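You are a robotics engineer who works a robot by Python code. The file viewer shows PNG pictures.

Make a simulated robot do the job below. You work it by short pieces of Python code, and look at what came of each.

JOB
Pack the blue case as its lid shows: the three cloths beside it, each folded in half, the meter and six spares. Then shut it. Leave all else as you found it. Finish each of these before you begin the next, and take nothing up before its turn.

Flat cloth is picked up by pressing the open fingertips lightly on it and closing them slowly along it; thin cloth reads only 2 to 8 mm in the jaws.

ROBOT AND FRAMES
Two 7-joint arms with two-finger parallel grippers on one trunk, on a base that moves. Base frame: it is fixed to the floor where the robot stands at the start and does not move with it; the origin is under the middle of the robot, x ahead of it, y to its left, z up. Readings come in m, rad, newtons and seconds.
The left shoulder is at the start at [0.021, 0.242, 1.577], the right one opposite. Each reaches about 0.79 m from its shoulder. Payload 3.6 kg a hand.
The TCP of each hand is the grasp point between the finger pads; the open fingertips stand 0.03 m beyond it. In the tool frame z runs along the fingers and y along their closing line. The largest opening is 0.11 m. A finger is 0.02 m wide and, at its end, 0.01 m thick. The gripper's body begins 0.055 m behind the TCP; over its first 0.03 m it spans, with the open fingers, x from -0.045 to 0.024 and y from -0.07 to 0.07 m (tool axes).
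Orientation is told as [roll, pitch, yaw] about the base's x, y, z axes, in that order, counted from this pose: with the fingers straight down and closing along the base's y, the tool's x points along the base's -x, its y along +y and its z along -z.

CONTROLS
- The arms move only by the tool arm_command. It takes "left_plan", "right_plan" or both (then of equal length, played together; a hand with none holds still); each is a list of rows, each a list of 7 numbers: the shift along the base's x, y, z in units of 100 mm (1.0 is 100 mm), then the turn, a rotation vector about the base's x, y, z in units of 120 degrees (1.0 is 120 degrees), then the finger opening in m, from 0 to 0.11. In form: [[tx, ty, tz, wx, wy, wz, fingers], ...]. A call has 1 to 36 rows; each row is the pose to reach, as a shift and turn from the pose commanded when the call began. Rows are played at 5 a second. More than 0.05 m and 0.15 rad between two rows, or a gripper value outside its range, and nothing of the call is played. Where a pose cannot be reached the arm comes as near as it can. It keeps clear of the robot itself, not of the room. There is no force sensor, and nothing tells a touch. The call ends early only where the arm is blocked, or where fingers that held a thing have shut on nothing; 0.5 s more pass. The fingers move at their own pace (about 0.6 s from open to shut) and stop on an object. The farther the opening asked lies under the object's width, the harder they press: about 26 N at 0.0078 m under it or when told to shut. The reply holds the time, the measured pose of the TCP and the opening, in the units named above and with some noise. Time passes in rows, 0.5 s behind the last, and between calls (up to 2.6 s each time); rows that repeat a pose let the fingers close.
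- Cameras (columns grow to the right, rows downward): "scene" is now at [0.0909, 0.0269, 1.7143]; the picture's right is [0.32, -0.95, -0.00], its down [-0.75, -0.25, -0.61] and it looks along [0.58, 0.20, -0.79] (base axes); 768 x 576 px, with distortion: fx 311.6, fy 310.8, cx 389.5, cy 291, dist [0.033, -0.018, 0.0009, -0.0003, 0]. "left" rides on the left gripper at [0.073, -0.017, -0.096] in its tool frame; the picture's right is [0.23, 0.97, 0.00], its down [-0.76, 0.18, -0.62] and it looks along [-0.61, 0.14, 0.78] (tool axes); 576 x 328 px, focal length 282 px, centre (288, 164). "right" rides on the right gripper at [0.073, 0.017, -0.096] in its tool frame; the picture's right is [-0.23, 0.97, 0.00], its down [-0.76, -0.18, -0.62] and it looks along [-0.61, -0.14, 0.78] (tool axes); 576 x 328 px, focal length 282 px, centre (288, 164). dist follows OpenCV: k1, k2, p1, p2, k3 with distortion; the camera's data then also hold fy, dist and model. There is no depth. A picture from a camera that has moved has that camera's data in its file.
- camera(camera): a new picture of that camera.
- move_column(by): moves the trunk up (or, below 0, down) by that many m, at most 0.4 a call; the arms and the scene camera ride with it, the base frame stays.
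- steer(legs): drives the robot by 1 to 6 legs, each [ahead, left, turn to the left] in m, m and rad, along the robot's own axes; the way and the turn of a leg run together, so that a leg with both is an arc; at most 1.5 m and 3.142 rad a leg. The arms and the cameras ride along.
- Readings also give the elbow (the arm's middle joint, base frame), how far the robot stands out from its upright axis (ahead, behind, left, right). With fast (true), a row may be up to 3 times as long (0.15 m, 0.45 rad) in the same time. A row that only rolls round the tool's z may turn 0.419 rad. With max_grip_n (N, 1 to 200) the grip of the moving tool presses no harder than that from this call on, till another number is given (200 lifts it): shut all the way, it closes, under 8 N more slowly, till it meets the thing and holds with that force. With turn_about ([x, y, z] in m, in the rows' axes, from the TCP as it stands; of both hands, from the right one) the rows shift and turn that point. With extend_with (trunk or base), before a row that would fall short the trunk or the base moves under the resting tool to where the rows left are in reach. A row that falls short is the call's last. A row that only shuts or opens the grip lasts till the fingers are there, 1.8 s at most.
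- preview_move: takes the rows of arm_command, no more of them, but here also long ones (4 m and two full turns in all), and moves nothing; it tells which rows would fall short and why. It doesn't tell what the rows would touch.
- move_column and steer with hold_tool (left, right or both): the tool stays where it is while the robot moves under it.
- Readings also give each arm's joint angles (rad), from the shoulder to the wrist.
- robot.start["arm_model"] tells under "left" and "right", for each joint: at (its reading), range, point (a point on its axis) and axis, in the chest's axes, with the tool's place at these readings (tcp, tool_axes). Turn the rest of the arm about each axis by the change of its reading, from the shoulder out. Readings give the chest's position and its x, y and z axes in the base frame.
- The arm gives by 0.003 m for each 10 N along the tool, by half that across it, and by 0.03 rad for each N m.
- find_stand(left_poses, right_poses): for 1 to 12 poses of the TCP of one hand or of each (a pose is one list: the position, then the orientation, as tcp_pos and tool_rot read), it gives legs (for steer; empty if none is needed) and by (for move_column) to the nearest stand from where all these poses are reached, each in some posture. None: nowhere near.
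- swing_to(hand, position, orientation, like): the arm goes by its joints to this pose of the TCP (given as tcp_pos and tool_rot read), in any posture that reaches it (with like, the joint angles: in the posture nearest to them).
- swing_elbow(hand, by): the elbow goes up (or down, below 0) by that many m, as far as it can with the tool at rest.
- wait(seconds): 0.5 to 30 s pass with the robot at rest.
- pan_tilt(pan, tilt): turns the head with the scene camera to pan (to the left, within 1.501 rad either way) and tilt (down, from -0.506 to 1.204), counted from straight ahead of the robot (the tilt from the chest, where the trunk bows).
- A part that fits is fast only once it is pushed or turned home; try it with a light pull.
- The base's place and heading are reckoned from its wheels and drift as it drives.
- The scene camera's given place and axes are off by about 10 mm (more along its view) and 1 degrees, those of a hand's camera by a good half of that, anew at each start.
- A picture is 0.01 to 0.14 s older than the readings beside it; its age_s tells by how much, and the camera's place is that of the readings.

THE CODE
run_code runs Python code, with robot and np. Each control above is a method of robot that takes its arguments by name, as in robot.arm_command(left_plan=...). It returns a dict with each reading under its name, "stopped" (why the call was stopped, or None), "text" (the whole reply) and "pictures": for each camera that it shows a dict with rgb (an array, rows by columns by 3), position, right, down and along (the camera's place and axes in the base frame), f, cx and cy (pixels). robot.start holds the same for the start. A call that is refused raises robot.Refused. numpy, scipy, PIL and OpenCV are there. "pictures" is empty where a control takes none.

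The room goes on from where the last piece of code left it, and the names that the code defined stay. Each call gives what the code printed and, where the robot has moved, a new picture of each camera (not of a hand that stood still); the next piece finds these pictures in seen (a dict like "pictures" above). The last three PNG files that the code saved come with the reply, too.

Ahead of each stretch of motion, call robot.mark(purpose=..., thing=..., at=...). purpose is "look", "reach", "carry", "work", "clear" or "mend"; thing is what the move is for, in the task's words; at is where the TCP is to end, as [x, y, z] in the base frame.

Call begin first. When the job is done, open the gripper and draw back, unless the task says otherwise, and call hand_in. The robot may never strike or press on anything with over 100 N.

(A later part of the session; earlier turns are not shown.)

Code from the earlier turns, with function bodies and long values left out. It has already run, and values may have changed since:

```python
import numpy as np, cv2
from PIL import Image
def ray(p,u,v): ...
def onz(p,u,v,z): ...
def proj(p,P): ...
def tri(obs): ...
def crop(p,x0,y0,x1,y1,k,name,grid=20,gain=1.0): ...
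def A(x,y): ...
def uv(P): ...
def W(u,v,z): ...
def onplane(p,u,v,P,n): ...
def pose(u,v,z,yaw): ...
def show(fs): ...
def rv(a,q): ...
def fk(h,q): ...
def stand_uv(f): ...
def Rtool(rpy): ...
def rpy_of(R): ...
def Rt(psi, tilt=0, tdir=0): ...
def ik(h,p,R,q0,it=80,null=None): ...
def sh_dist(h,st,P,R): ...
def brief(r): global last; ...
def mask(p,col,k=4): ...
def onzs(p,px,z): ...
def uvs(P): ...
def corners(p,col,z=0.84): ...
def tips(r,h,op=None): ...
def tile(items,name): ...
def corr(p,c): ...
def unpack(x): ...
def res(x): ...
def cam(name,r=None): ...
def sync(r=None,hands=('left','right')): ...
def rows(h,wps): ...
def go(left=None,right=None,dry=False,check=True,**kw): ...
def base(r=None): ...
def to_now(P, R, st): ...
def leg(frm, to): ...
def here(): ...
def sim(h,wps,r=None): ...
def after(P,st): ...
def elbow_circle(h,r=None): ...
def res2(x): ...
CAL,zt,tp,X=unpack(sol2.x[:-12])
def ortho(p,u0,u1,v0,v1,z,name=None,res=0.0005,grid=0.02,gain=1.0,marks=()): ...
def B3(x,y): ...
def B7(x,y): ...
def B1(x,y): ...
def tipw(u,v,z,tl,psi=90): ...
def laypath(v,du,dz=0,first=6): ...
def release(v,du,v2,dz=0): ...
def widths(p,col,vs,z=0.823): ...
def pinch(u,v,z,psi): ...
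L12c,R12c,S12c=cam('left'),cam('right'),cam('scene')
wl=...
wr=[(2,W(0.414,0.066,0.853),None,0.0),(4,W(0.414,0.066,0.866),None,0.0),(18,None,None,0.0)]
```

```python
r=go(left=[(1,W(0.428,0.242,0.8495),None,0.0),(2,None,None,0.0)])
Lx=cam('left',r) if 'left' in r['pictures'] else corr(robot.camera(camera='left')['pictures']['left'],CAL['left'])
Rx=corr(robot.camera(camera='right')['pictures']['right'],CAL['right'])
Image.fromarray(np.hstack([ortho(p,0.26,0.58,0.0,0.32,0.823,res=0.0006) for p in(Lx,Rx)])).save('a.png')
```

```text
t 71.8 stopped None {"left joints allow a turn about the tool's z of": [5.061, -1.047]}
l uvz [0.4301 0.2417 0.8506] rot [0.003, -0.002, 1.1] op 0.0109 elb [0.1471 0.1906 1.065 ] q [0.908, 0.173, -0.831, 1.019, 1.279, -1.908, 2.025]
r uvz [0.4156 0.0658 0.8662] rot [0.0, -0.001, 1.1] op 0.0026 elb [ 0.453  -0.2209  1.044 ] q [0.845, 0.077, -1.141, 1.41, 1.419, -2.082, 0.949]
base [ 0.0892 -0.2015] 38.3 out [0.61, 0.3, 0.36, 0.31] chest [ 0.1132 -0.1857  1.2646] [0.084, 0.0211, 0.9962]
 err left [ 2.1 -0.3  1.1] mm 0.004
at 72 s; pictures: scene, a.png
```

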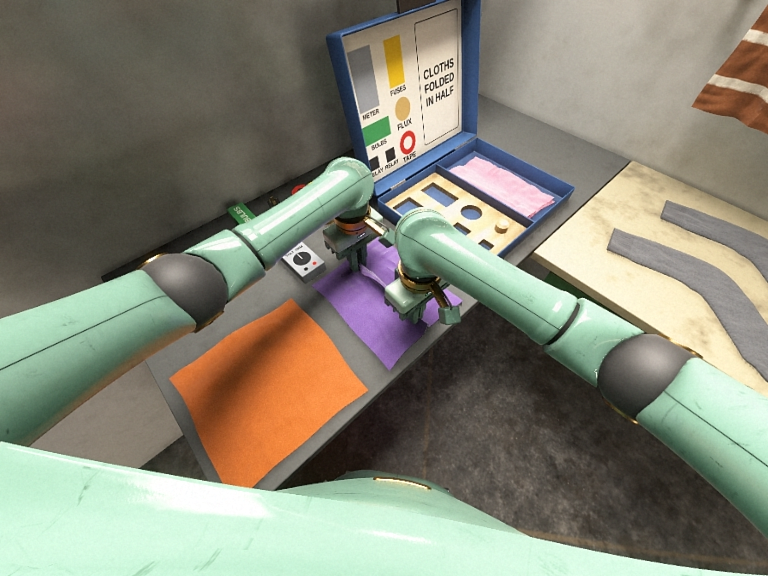

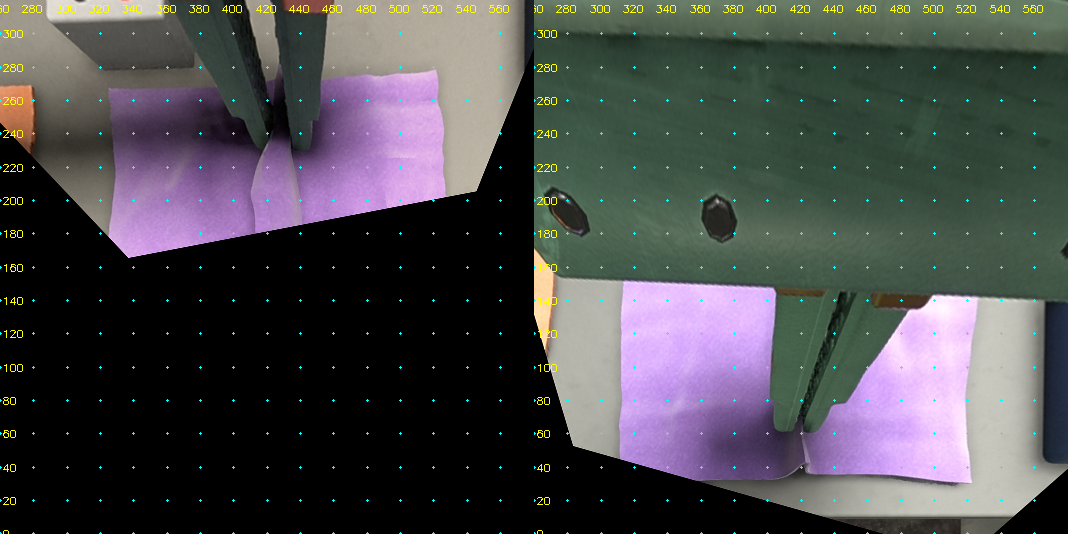

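```python
robot.mark(purpose="work",thing="purple cloth, folding it in half",at=list(W(0.42,0.25,1.022)))
r=go(left=[(5,W(0.428,0.242,0.892),None,0.0),(5,W(0.426,0.242,0.972)),(4,W(0.422,0.25,1.022),Rt(89,8,0))],
     right=[(5,W(0.414,0.066,0.90),None,0.0),(5,W(0.414,0.066,0.98)),(4,W(0.416,0.074,1.03),Rt(89,8,0))])
```

```text
t 75.6 stopped None {"left joints allow a turn about the tool's z of": [5.585, -0.524], "right joints allow a turn about the tool's z of": [1.745, -4.712]}
l uvz [0.4234 0.2497 1.0222] rot [-0.138, -0.005, 1.129] op 0.0106 elb [0.1263 0.2436 1.108 ] q [1.045, 0.346, -0.752, 1.484, 1.756, -2.37, 2.505]
r uvz [0.4172 0.0731 1.0301] rot [-0.133, -0.002, 1.129] op 0.0026 elb [ 0.5105 -0.1827  1.153 ] q [1.272, 0.098, -1.271, 1.639, 2.016, -2.447, 1.457]
base [ 0.0892 -0.2015] 38.3 out [0.6, 0.3, 0.41, 0.31] chest [ 0.1136 -0.1857  1.2647] [0.0844, 0.0213, 0.9962]
 err left [ 1.4 -0.3  0.2] mm 0.003
 err right [ 1.2 -0.9  0.1] mm 0.007
at 76 s; pictures: scene, right, left
```

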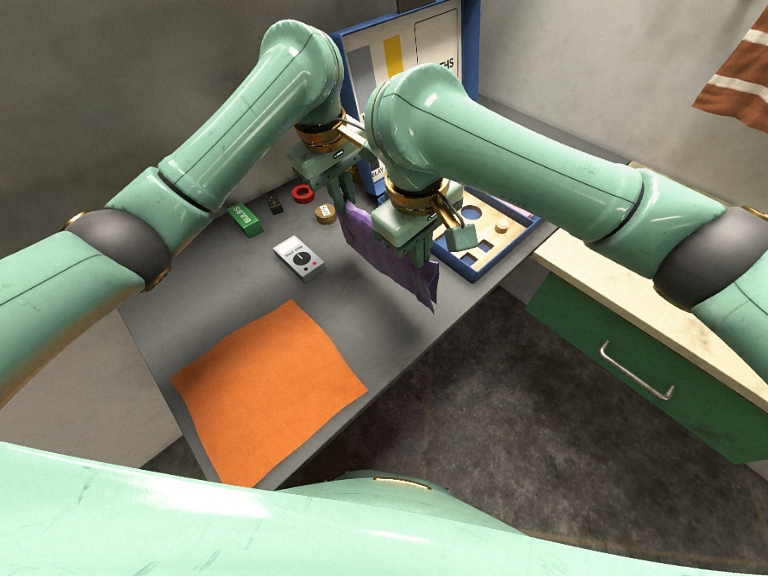

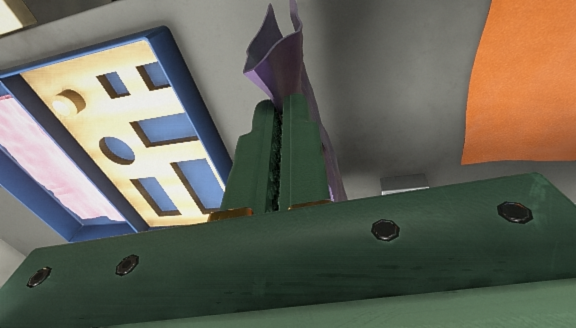

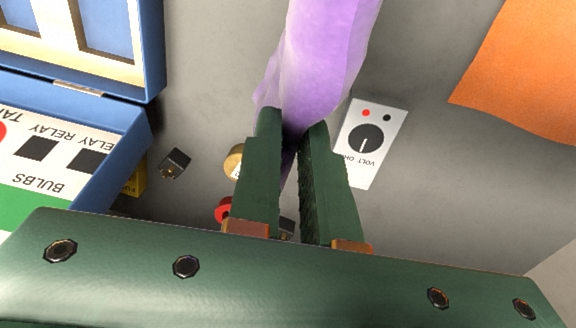

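```python
L13c,R13c,S13c=cam('left'),cam('right'),cam('scene');r13=last
robot.mark(purpose="carry",thing="purple cloth, folded in half",at=list(W(0.82,0.279,0.875)))
stB=(0.485,-0.208,39.2)
r=robot.steer(legs=[leg(here(),stB)]);brief(r);sync()
pc={n:corr(robot.camera(camera=n)['pictures'][n],CAL[n]) for n in('left','right','scene')}
Image.fromarray(np.hstack([ortho(pc[n],0.66,1.0,0.0,0.38,0.862,res=0.0006) for n in('left','right','scene')])).save('a.png')
```

```text
t 80.2 stopped None {}
l uvz [0.8045 0.2551 1.0217] rot [-0.138, -0.005, 1.15] op 0.0106 elb [0.508  0.2441 1.108 ] q [1.044, 0.347, -0.752, 1.487, 1.756, -2.37, 2.505]
r uvz [0.8014 0.0791 1.03  ] rot [-0.138, -0.007, 1.15] op 0.0026 elb [ 0.9011 -0.1752  1.1531] q [1.271, 0.098, -1.272, 1.646, 2.005, -2.445, 1.461]
base [ 0.4781 -0.2068] 39.6 out [0.6, 0.32, 0.41, 0.31] chest [ 0.5041 -0.1862  1.2648] [0.0836, 0.0232, 0.9962]
at 80 s; pictures: scene, right, left, a.png
```

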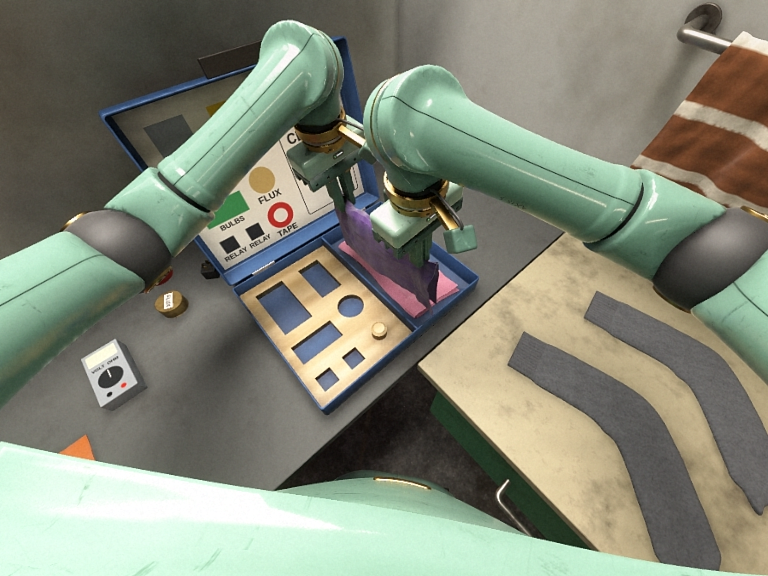

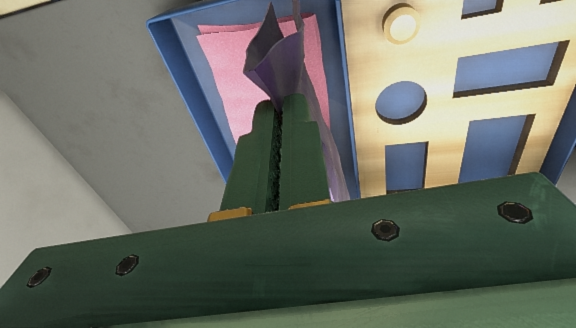

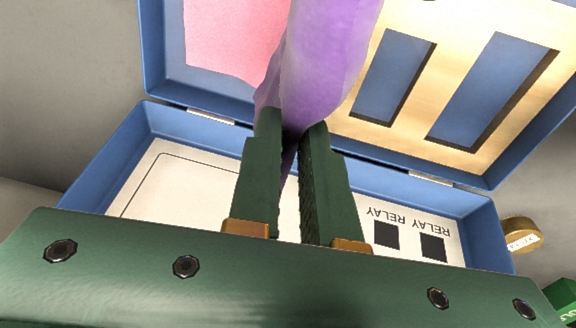

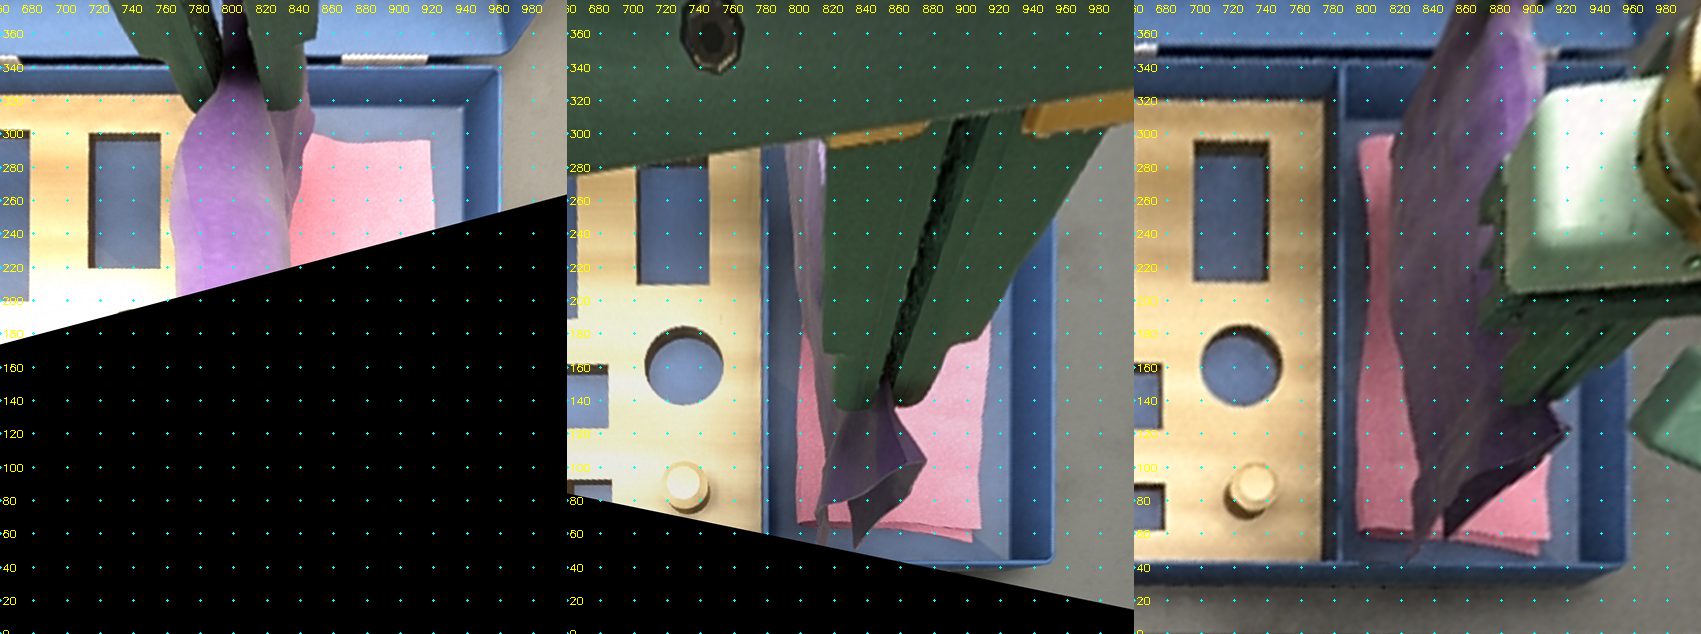

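```python
def laypath2(v,du,dz,short=0,first=6):
    # short: the hem hangs that much less far under this hand
    return [(first,*tipw(0.932+du,v,0.985+dz-short,20),0.0),(3,*tipw(0.933+du,v,0.943+dz-short,20)),(3,*tipw(0.908+du,v,0.914+dz-short,20)),(3,*tipw(0.867+du+short/2,v,0.877+dz-short/2,18)),(5,*tipw(0.822+du+short,v,0.841+dz,16))]
wl,wr=laypath2(0.282,0.010,0.005,0.008),laypath2(0.106,0.002,0.005)
r=go(left=wl,right=wr)
```

```text
t 85.7 stopped None {"left joints allow a turn about the tool's z of": [4.887, -1.222], "right joints allow a turn about the tool's z of": [2.269, -4.014]}
l uvz [0.832  0.2819 0.8747] rot [-0.278, 0.0, 1.148] op 0.0106 elb [0.5005 0.2056 1.056 ] q [0.846, 0.262, -0.702, 1.155, 1.187, -1.662, 1.866]
r uvz [0.8173 0.1057 0.875 ] rot [-0.281, 0.0, 1.145] op 0.0026 elb [ 0.838  -0.1741  1.071 ] q [0.97, -0.033, -1.318, 1.278, 1.274, -2.075, 1.018]
base [ 0.478  -0.2067] 39.6 out [0.63, 0.32, 0.38, 0.3] chest [ 0.5046 -0.1861  1.2643] [0.0843, 0.0231, 0.9962]
 err left [ 0.2 -0.1 -0.1] mm 0.002
 err right [ 1.6 -0.3  0.2] mm 0.002
at 86 s; pictures: scene, right, left
```

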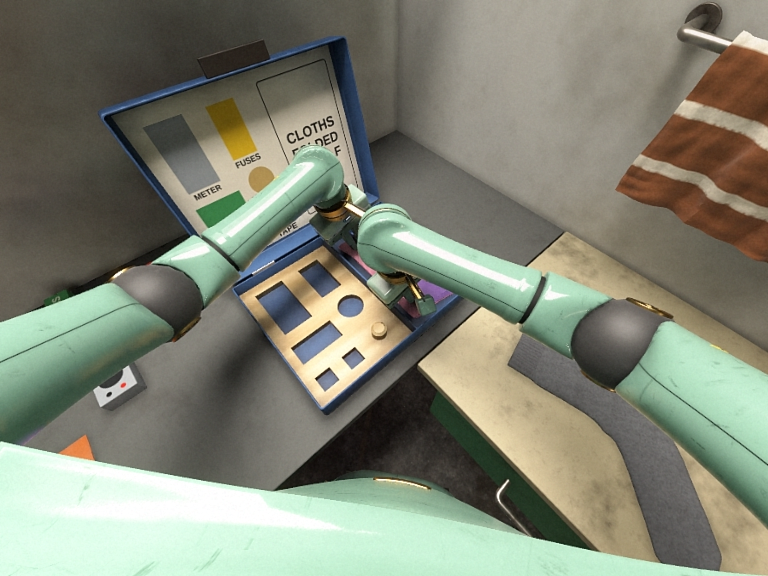

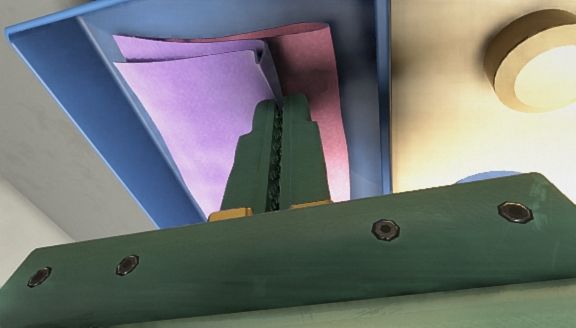

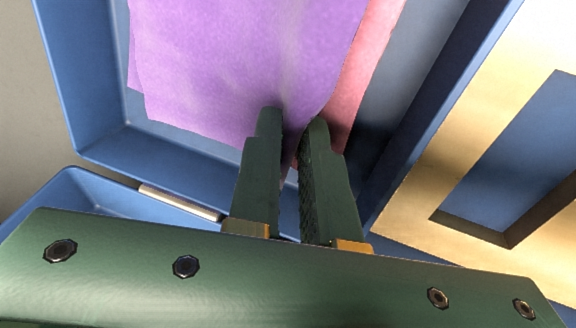

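```python
robot.mark(purpose="clear",thing="purple cloth",at=list(W(0.82,0.243,0.97)))
def release2(u,v,z,u2,v2,op=0.024):
    return [(2,*tipw(u-0.006,v,z,16),0.0),(3,*tipw(u-0.008,v,z+0.002,16),op),(4,*tipw(u-0.017,v,0.89,14),0.034),(5,W(u2,v2,0.97),Rt(90),0.06)]
r=go(left=release2(0.840,0.282,0.846,0.824,0.243,0.03),right=release2(0.824,0.106,0.846,0.818,0.066))
```

```text
t 89.1 stopped None {"left joints allow a turn about the tool's z of": [5.411, -0.524], "right joints allow a turn about the tool's z of": [1.92, -4.363]}
l uvz [0.8237 0.2434 0.9703] rot [-0.003, -0.002, 1.145] op 0.0602 elb [0.5409 0.2151 1.0999] q [1.04, 0.206, -0.791, 1.241, 1.634, -2.349, 2.416]
r uvz [0.8197 0.0663 0.9701] rot [-0.004, -0.003, 1.15] op 0.0602 elb [ 0.8915 -0.2081  1.096 ] q [1.058, 0.154, -1.143, 1.599, 1.829, -2.349, 1.213]
base [ 0.478  -0.2067] 39.6 out [0.61, 0.32, 0.36, 0.33] chest [ 0.5045 -0.186   1.2643] [0.0843, 0.0232, 0.9962]
 err left [-0.3  0.4  0.3] mm 0.004
 err right [1.7 0.3 0.1] mm 0.006
at 89 s; pictures: scene, right, left
```

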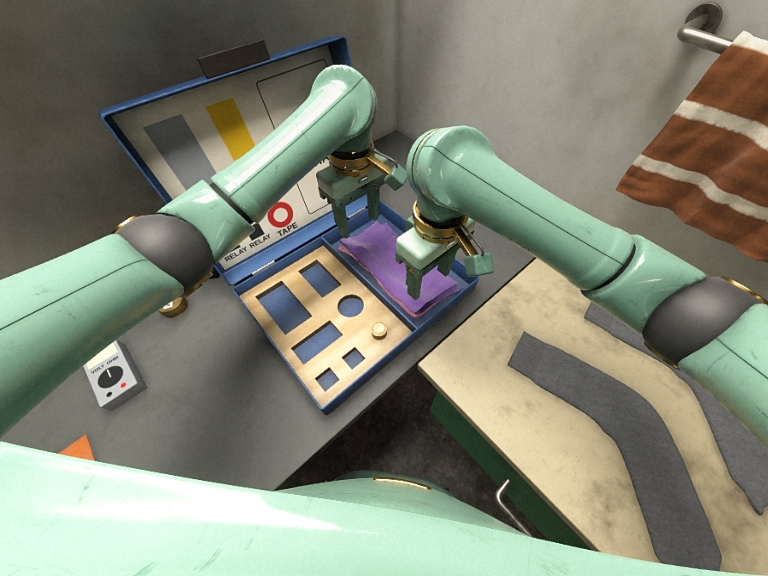

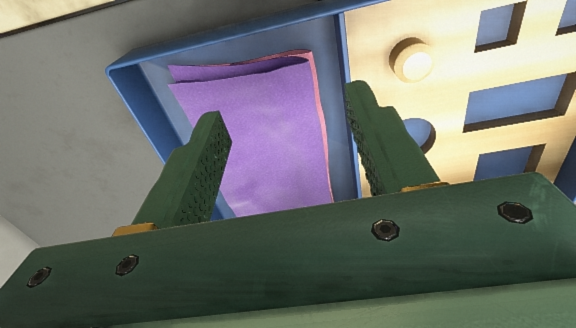

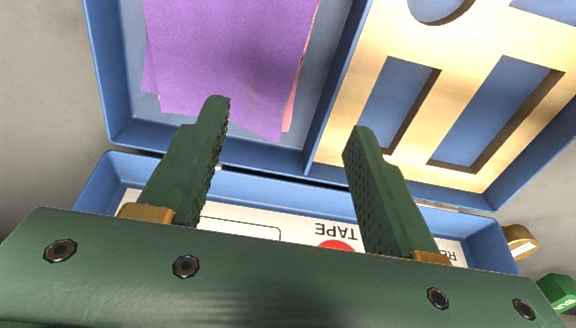

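```python
L14c,R14c,S14c=cam('left'),cam('right'),cam('scene');r14=last
robot.mark(purpose="reach",thing="orange cloth",at=list(W(0.155,0.243,0.848)))
r=robot.steer(legs=[leg(here(),(-0.20,-0.205,39.6))]);brief(r);sync()
def shots(ns=('left','right','scene')): return {n:corr(robot.camera(camera=n)['pictures'][n],CAL[n]) for n in ns}
pc=shots()
for n,vs in(('left',[0.22,0.24,0.26]),('right',[0.04,0.06,0.08,0.1]),('scene',[0.04,0.06,0.24,0.26])):
    print(n);widths(pc[n],'or',vs)
Image.fromarray(np.hstack([ortho(pc[n],-0.01,0.31,0.0,0.32,0.823,res=0.0006) for n in('left','right','scene')])).save('a.png')
```

```text
t 93.8 stopped None {}
l uvz [0.1534 0.2425 0.9701] rot [-0.004, -0.002, 1.126] op 0.0602 elb [-0.1306  0.2198  1.1002] q [1.04, 0.208, -0.791, 1.243, 1.634, -2.347, 2.414]
r uvz [0.1453 0.0651 0.9706] rot [-0.004, -0.003, 1.129] op 0.0602 elb [ 0.2116 -0.2093  1.0972] q [1.059, 0.154, -1.145, 1.6, 1.833, -2.351, 1.218]
base [-0.2026 -0.2001] 38.6 out [0.61, 0.3, 0.36, 0.33] chest [-0.1742 -0.1808  1.2643] [0.0848, 0.0211, 0.9962]
left
 v 0.22 0.0354 0.2462 mid 0.1408
 v 0.24 0.0353 0.2799 mid 0.1576
 v 0.26 0.0865 0.28 mid 0.1833
right
 v 0.04 0.1015 0.2635 mid 0.1825
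 v 0.06 0.0211 0.264 mid 0.1426
 v 0.08 0.019 0.265 mid 0.142
 v 0.1 0.019 0.2678 mid 0.1434
scene
 v 0.04 0.0222 0.2695 mid 0.1458
 v 0.06 0.024 0.2698 mid 0.1469
 v 0.24 0.0941 0.2491 mid 0.1716
 v 0.26 0.1142 0.277 mid 0.1956
at 94 s; pictures: scene, right, left, a.png
```

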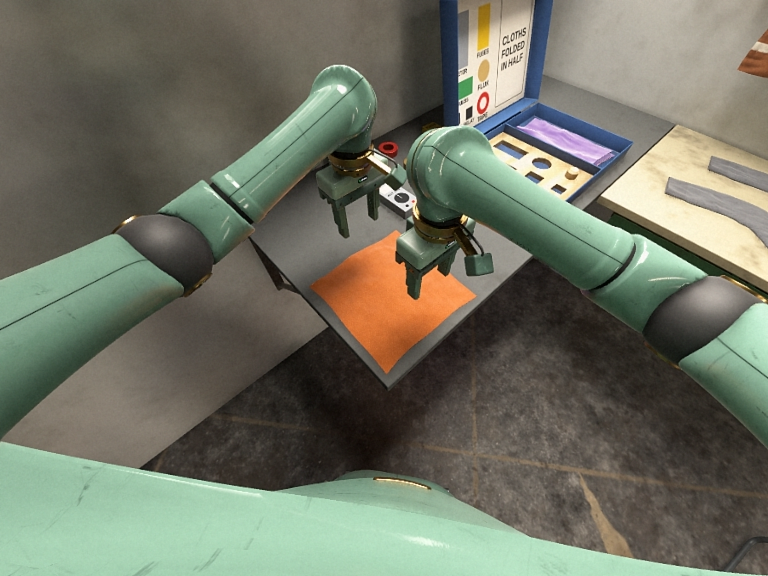

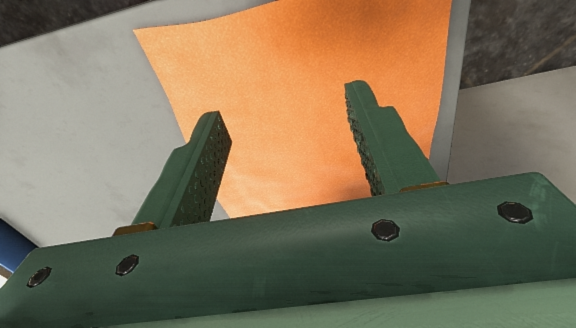

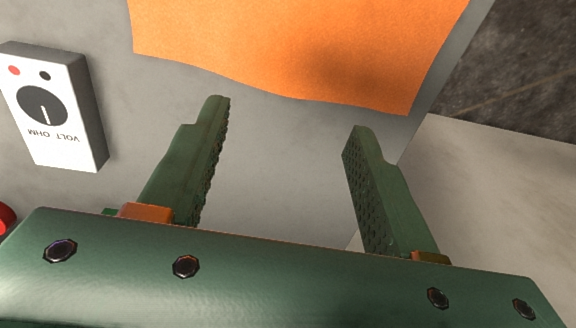

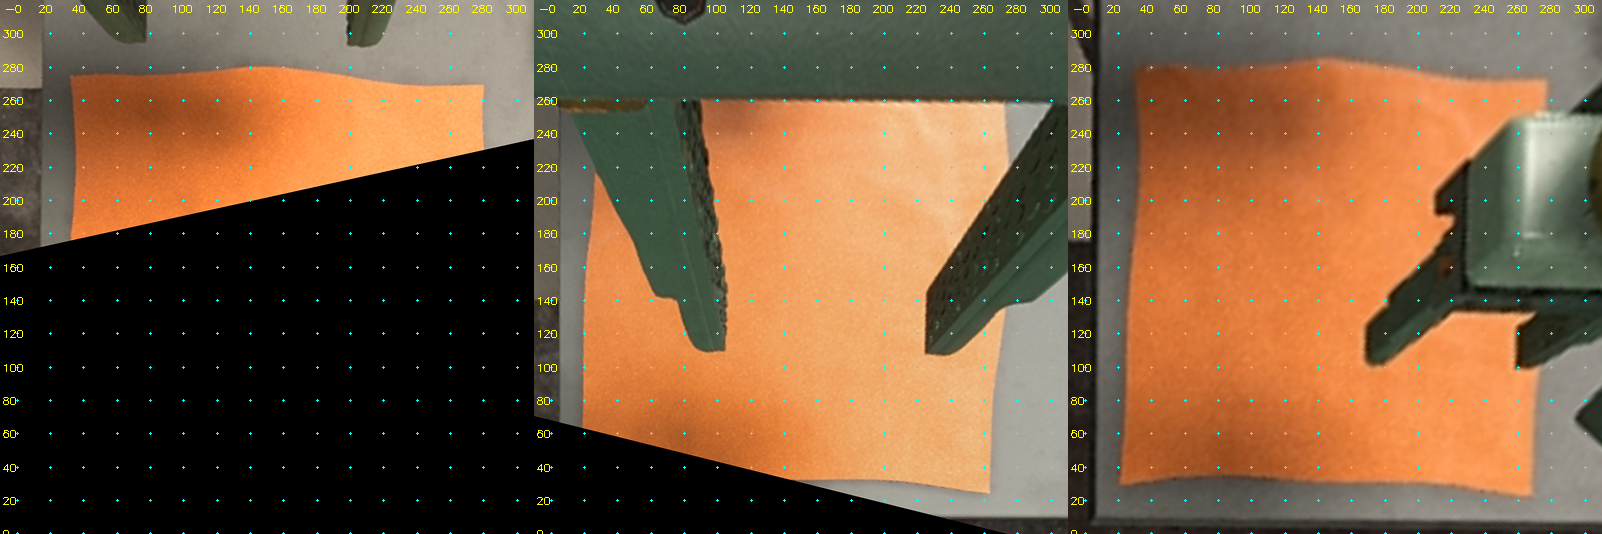

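```python
def pinch(u,v,z,psi,op=0.06):
    return [(5,W(u,v,z+0.018),Rt(psi),op),(4,W(u,v,z),None,op),(1,W(u,v,z),None,op),(12,None,None,0.0),(1,None,None,0.0)]
r=go(left=pinch(0.156,0.243,0.848,87.5),right=pinch(0.1415,0.066,0.849,87.5))
pc=shots()
Image.fromarray(np.hstack([ortho(pc[n],-0.01,0.31,0.0,0.32,0.823,res=0.0006) for n in('left','right','scene')])).save('a.png')
```

```text
t 100.8 stopped None {"left joints allow a turn about the tool's z of": [4.887, -1.047], "right joints allow a turn about the tool's z of": [2.269, -3.84]}
l uvz [0.1559 0.2424 0.8505] rot [-0.007, -0.002, 1.097] op 0.0022 elb [-0.1289  0.1888  1.071 ] q [0.934, 0.129, -0.831, 0.949, 1.251, -1.866, 1.991]
r uvz [0.1412 0.0664 0.851 ] rot [0.0, -0.002, 1.108] op 0.0022 elb [ 0.1661 -0.2223  1.0411] q [0.831, 0.094, -1.131, 1.374, 1.374, -2.023, 0.862]
base [-0.2025 -0.2001] 38.6 out [0.61, 0.3, 0.34, 0.32] chest [-0.1749 -0.1811  1.2643] [0.0841, 0.0211, 0.9962]
 err left [-0.1 -0.6  2.5] mm 0.009
 err right [-0.3  0.4  2. ] mm 0.006
at 101 s; pictures: scene, right, left, a.png
```

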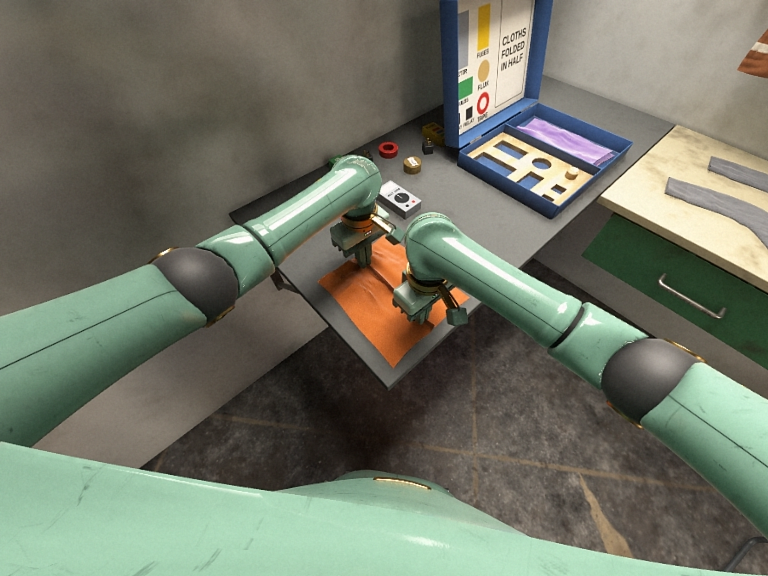

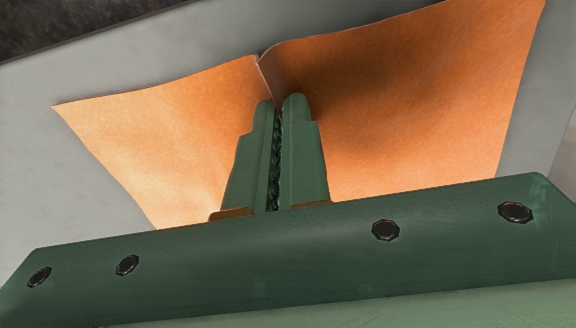

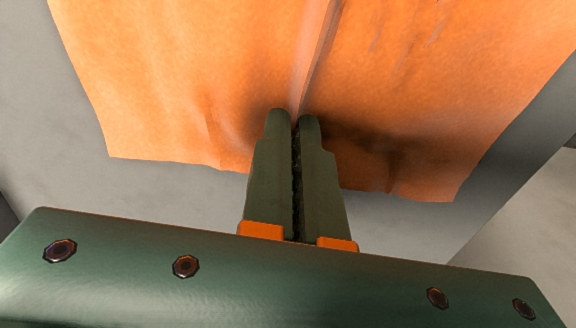

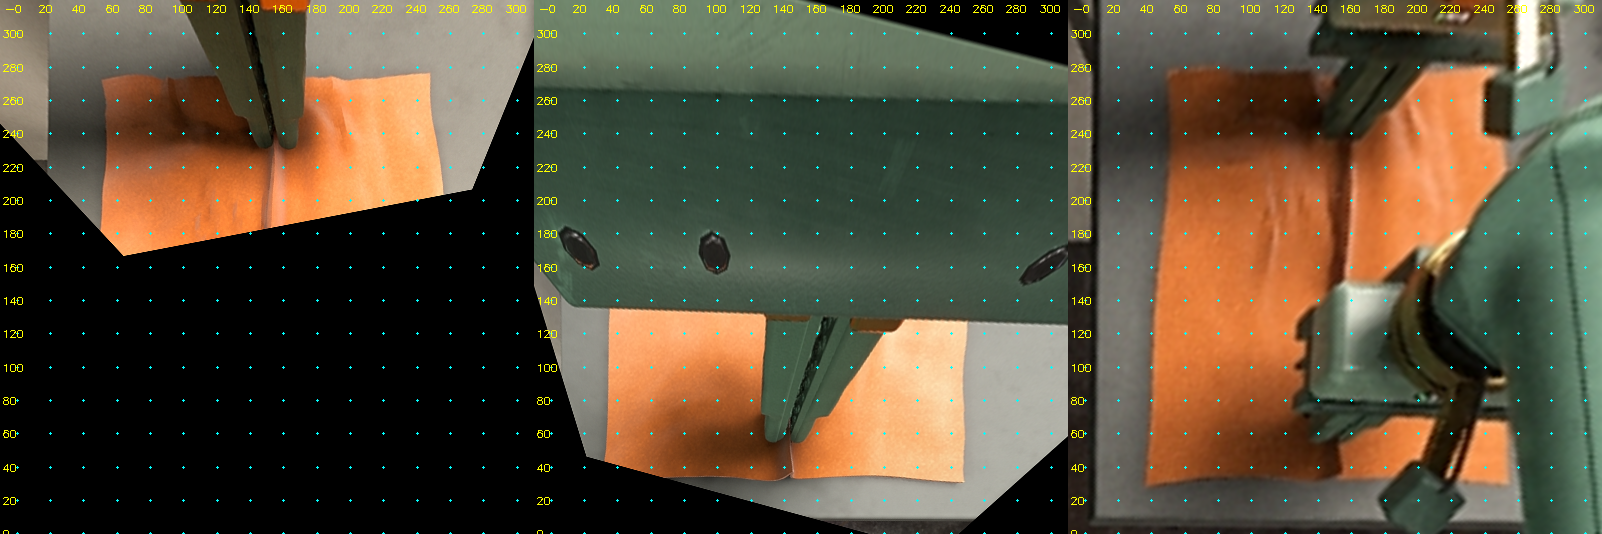

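```python
robot.mark(purpose="work",thing="orange cloth, folding it in half",at=list(W(0.15,0.25,1.024)))
r=go(left=[(4,W(0.156,0.243,0.892),None,0.0),(5,W(0.154,0.243,0.974)),(4,W(0.150,0.251,1.024),Rt(89,8,0))],
     right=[(4,W(0.1415,0.066,0.895),None,0.0),(5,W(0.1415,0.066,0.98)),(4,W(0.144,0.074,1.03),Rt(89,8,0))])
if r and r['left_opening']>0.0015 and r['right_opening']>0.0015 and not r['stopped']:
    p15=shots()
    robot.mark(purpose="carry",thing="orange cloth, folded in half",at=list(W(0.82,0.282,0.88)))
    r=robot.steer(legs=[leg(here(),(0.487,-0.208,39.4))]);brief(r);sync()
    pc=shots()
    Image.fromarray(np.hstack([ortho(pc[n],0.66,1.0,0.0,0.38,0.862,res=0.0006) for n in('left','right','scene')])).save('a.png')
```

```text
t 104.2 stopped None {"left joints allow a turn about the tool's z of": [5.411, -0.524], "right joints allow a turn about the tool's z of": [1.745, -4.538]}
l uvz [0.1497 0.2509 1.0236] rot [-0.141, -0.003, 1.127] op 0.0022 elb [-0.1472  0.2394  1.1079] q [1.056, 0.29, -0.731, 1.426, 1.719, -2.375, 2.482]
r uvz [0.1437 0.0745 1.0301] rot [-0.142, -0.005, 1.129] op 0.0022 elb [ 0.2294 -0.1851  1.1541] q [1.272, 0.129, -1.262, 1.646, 2.004, -2.442, 1.424]
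base [-0.2025 -0.2001] 38.6 out [0.61, 0.3, 0.39, 0.32] chest [-0.1746 -0.1804  1.2644] [0.0845, 0.0214, 0.9962]
 err left [-0.3 -0.1 -0.4] mm 0.002
 err right [-0.3  0.5  0.1] mm 0.004
t 111.6 stopped None {}
l uvz [0.8228 0.2586 1.0244] rot [-0.141, -0.004, 1.14] op 0.0022 elb [0.526  0.2434 1.109 ] q [1.058, 0.29, -0.731, 1.426, 1.721, -2.375, 2.482]
r uvz [0.8193 0.0814 1.0302] rot [-0.141, -0.005, 1.143] op 0.0022 elb [ 0.9078 -0.1778  1.1541] q [1.272, 0.131, -1.262, 1.646, 2.004, -2.442, 1.424]
base [ 0.4814 -0.1947] 39.1 out [0.61, 0.31, 0.39, 0.32] chest [ 0.5043 -0.1769  1.2644] [0.0842, 0.0227, 0.9962]
at 112 s; pictures: scene, right, left, a.png
```

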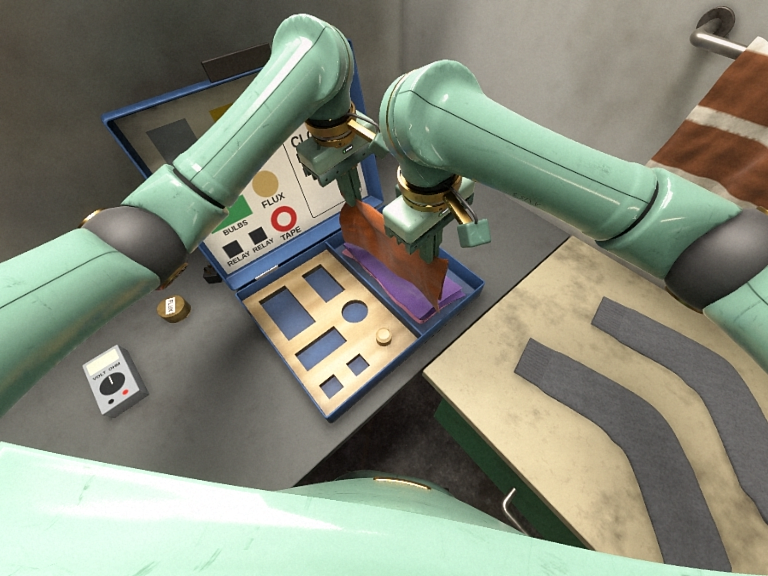

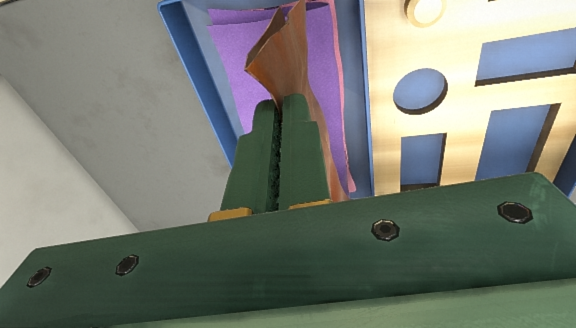

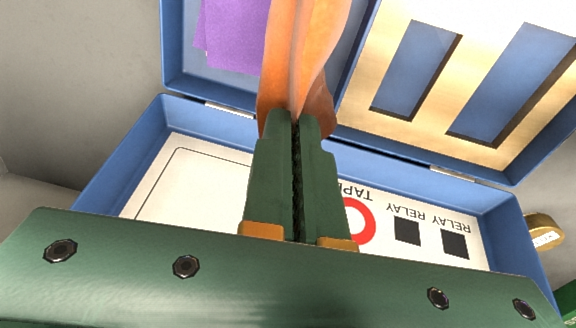

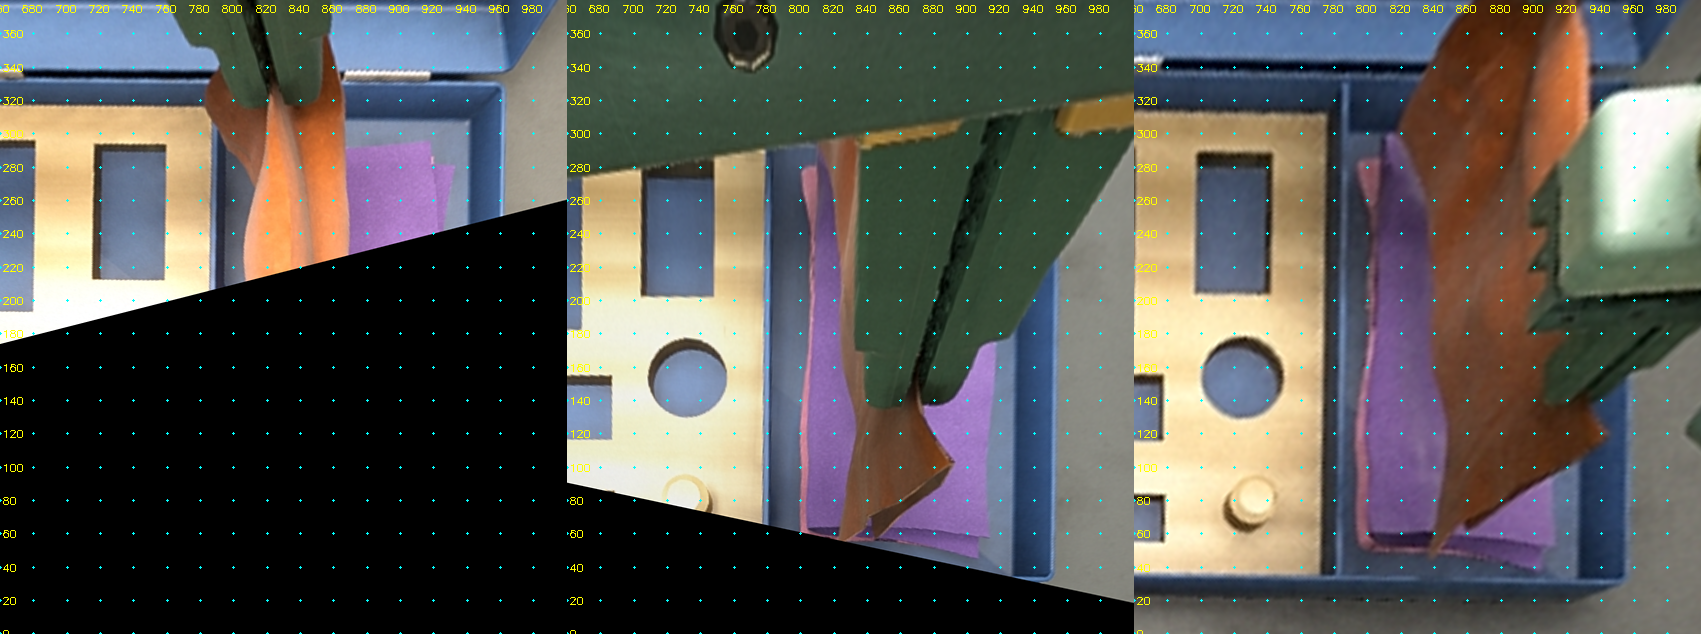

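```python
p16=pc
wl,wr=laypath2(0.275,0.012,0.012,0.006),laypath2(0.098,0.004,0.012)
r=go(left=wl,right=wr)
```

```text
t 116.2 stopped None {"left joints allow a turn about the tool's z of": [4.887, -1.571], "right joints allow a turn about the tool's z of": [2.269, -4.014]}
l uvz [0.8313 0.2748 0.882 ] rot [-0.284, 0.0, 1.145] op 0.0022 elb [0.4951 0.2122 1.0501] q [0.815, 0.271, -0.693, 1.243, 1.189, -1.707, 1.93]
r uvz [0.8174 0.0982 0.8819] rot [-0.287, 0.0, 1.147] op 0.0022 elb [ 0.847  -0.1797  1.0699] q [0.965, 0.016, -1.326, 1.375, 1.314, -2.131, 1.077]
base [ 0.4813 -0.1947] 39.1 out [0.62, 0.31, 0.39, 0.3] chest [ 0.504  -0.1774  1.2649] [0.084, 0.0224, 0.9962]
 err left [-0.4 -0.2  0.2] mm 0.005
 err right [-0.3  0.2  0.1] mm 0.008
at 116 s; pictures: scene, right, left
```

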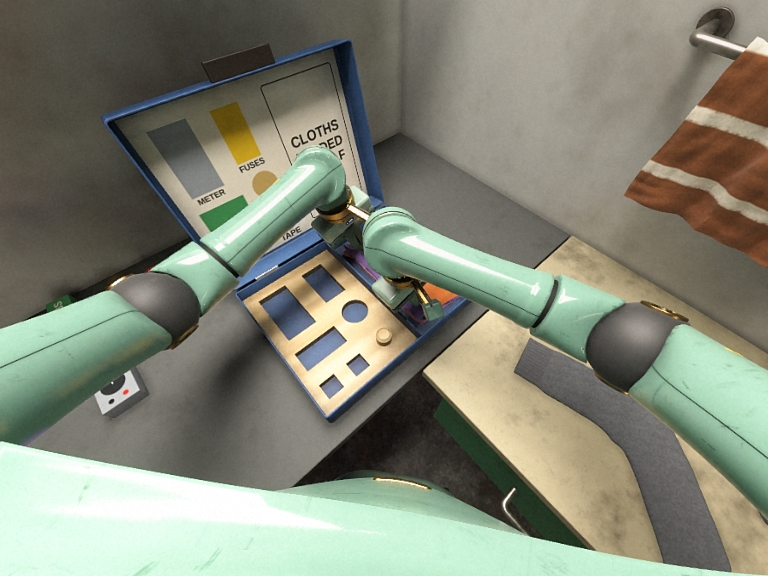

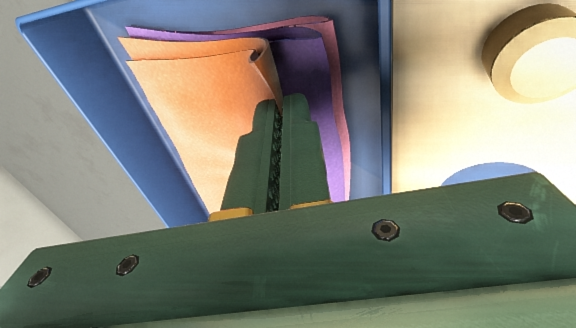

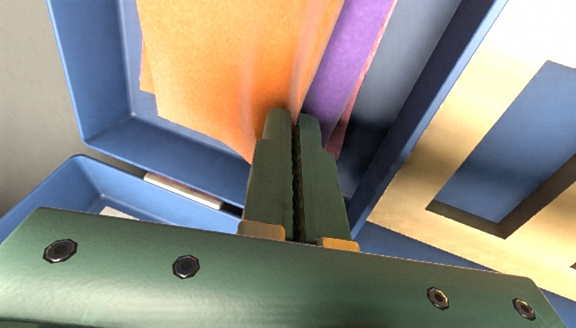

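```python
robot.mark(purpose="clear",thing="orange cloth",at=list(W(0.74,0.25,0.99)))
wl=[(2,*tipw(0.832,0.275,0.853,16),0.0),(3,*tipw(0.830,0.275,0.855,16),0.024),(4,*tipw(0.821,0.275,0.897,14),0.034),(5,W(0.76,0.26,0.975),Rt(90),0.07),(4,W(0.66,0.25,0.975),Rt(90),0.075)]
wr=[(2,*tipw(0.819,0.098,0.853,16),0.0),(3,*tipw(0.817,0.098,0.855,16),0.024),(4,*tipw(0.809,0.098,0.897,14),0.034),(5,W(0.84,0.02,0.975),Rt(80),0.06),(4,W(0.92,-0.10,0.975),Rt(65),0.06)]
r=go(left=wl,right=wr)
```

```text
t 120.6 stopped None {"left joints allow a turn about the tool's z of": [5.934, -0.349], "right joints allow a turn about the tool's z of": [1.571, -4.712]}
l uvz [0.6604 0.2494 0.9747] rot [0.0, 0.0, 1.147] op 0.0736 elb [0.3811 0.29   1.101 ] q [0.848, 0.757, -0.855, 1.957, 1.939, -2.334, 2.67]
r uvz [ 0.9203 -0.1009  0.9752] rot [0.002, -0.005, 0.71] op 0.0605 elb [ 0.9455 -0.3856  1.1137] q [0.929, 0.766, -1.004, 2.035, 1.925, -2.246, 1.424]
base [ 0.4813 -0.1947] 39.1 out [0.48, 0.31, 0.52, 0.52] chest [ 0.5041 -0.1775  1.2644] [0.0842, 0.0224, 0.9962]
 err left [ 0.4 -0.6 -0.3] mm 0.001
 err right [ 0.3 -0.9  0.2] mm 0.005
at 121 s; pictures: scene, right, left
```

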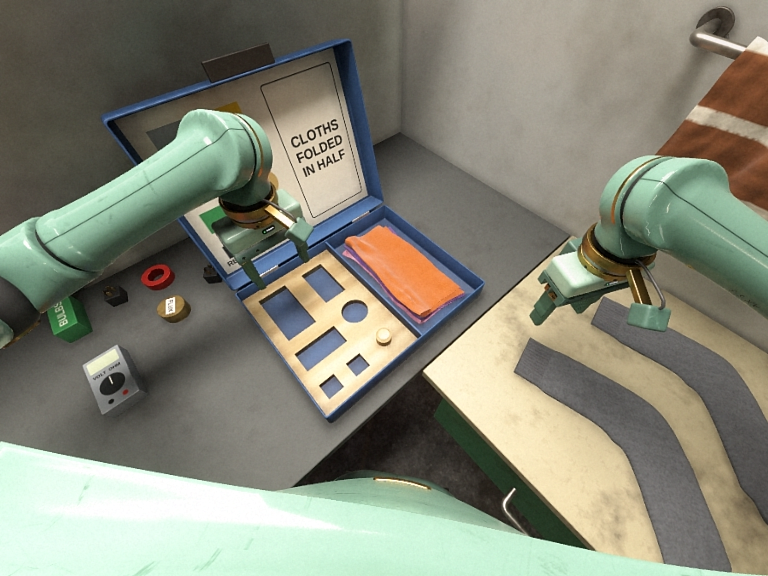

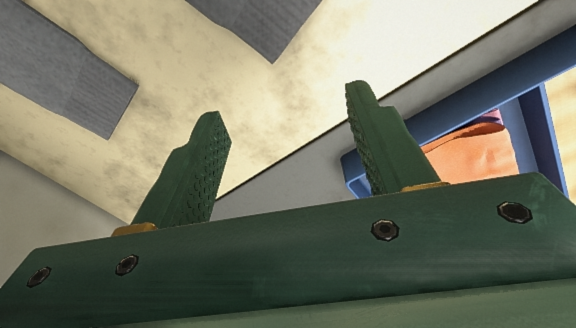

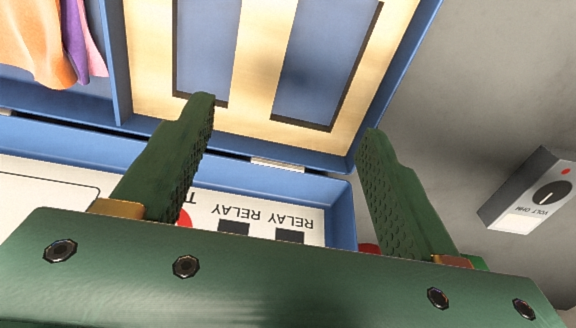

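```python
p17=shots();r17=last
crop(p17['scene'],310,190,500,350,7,'a.png',grid=0)
crop(p17['scene'],30,240,250,430,6,'b.png',grid=10,gain=1.3)
crop(p17['left'],0,0,460,200,3,'c.png',grid=20)
```

```text
at 121 s; pictures: a.png, b.png, c.png
```

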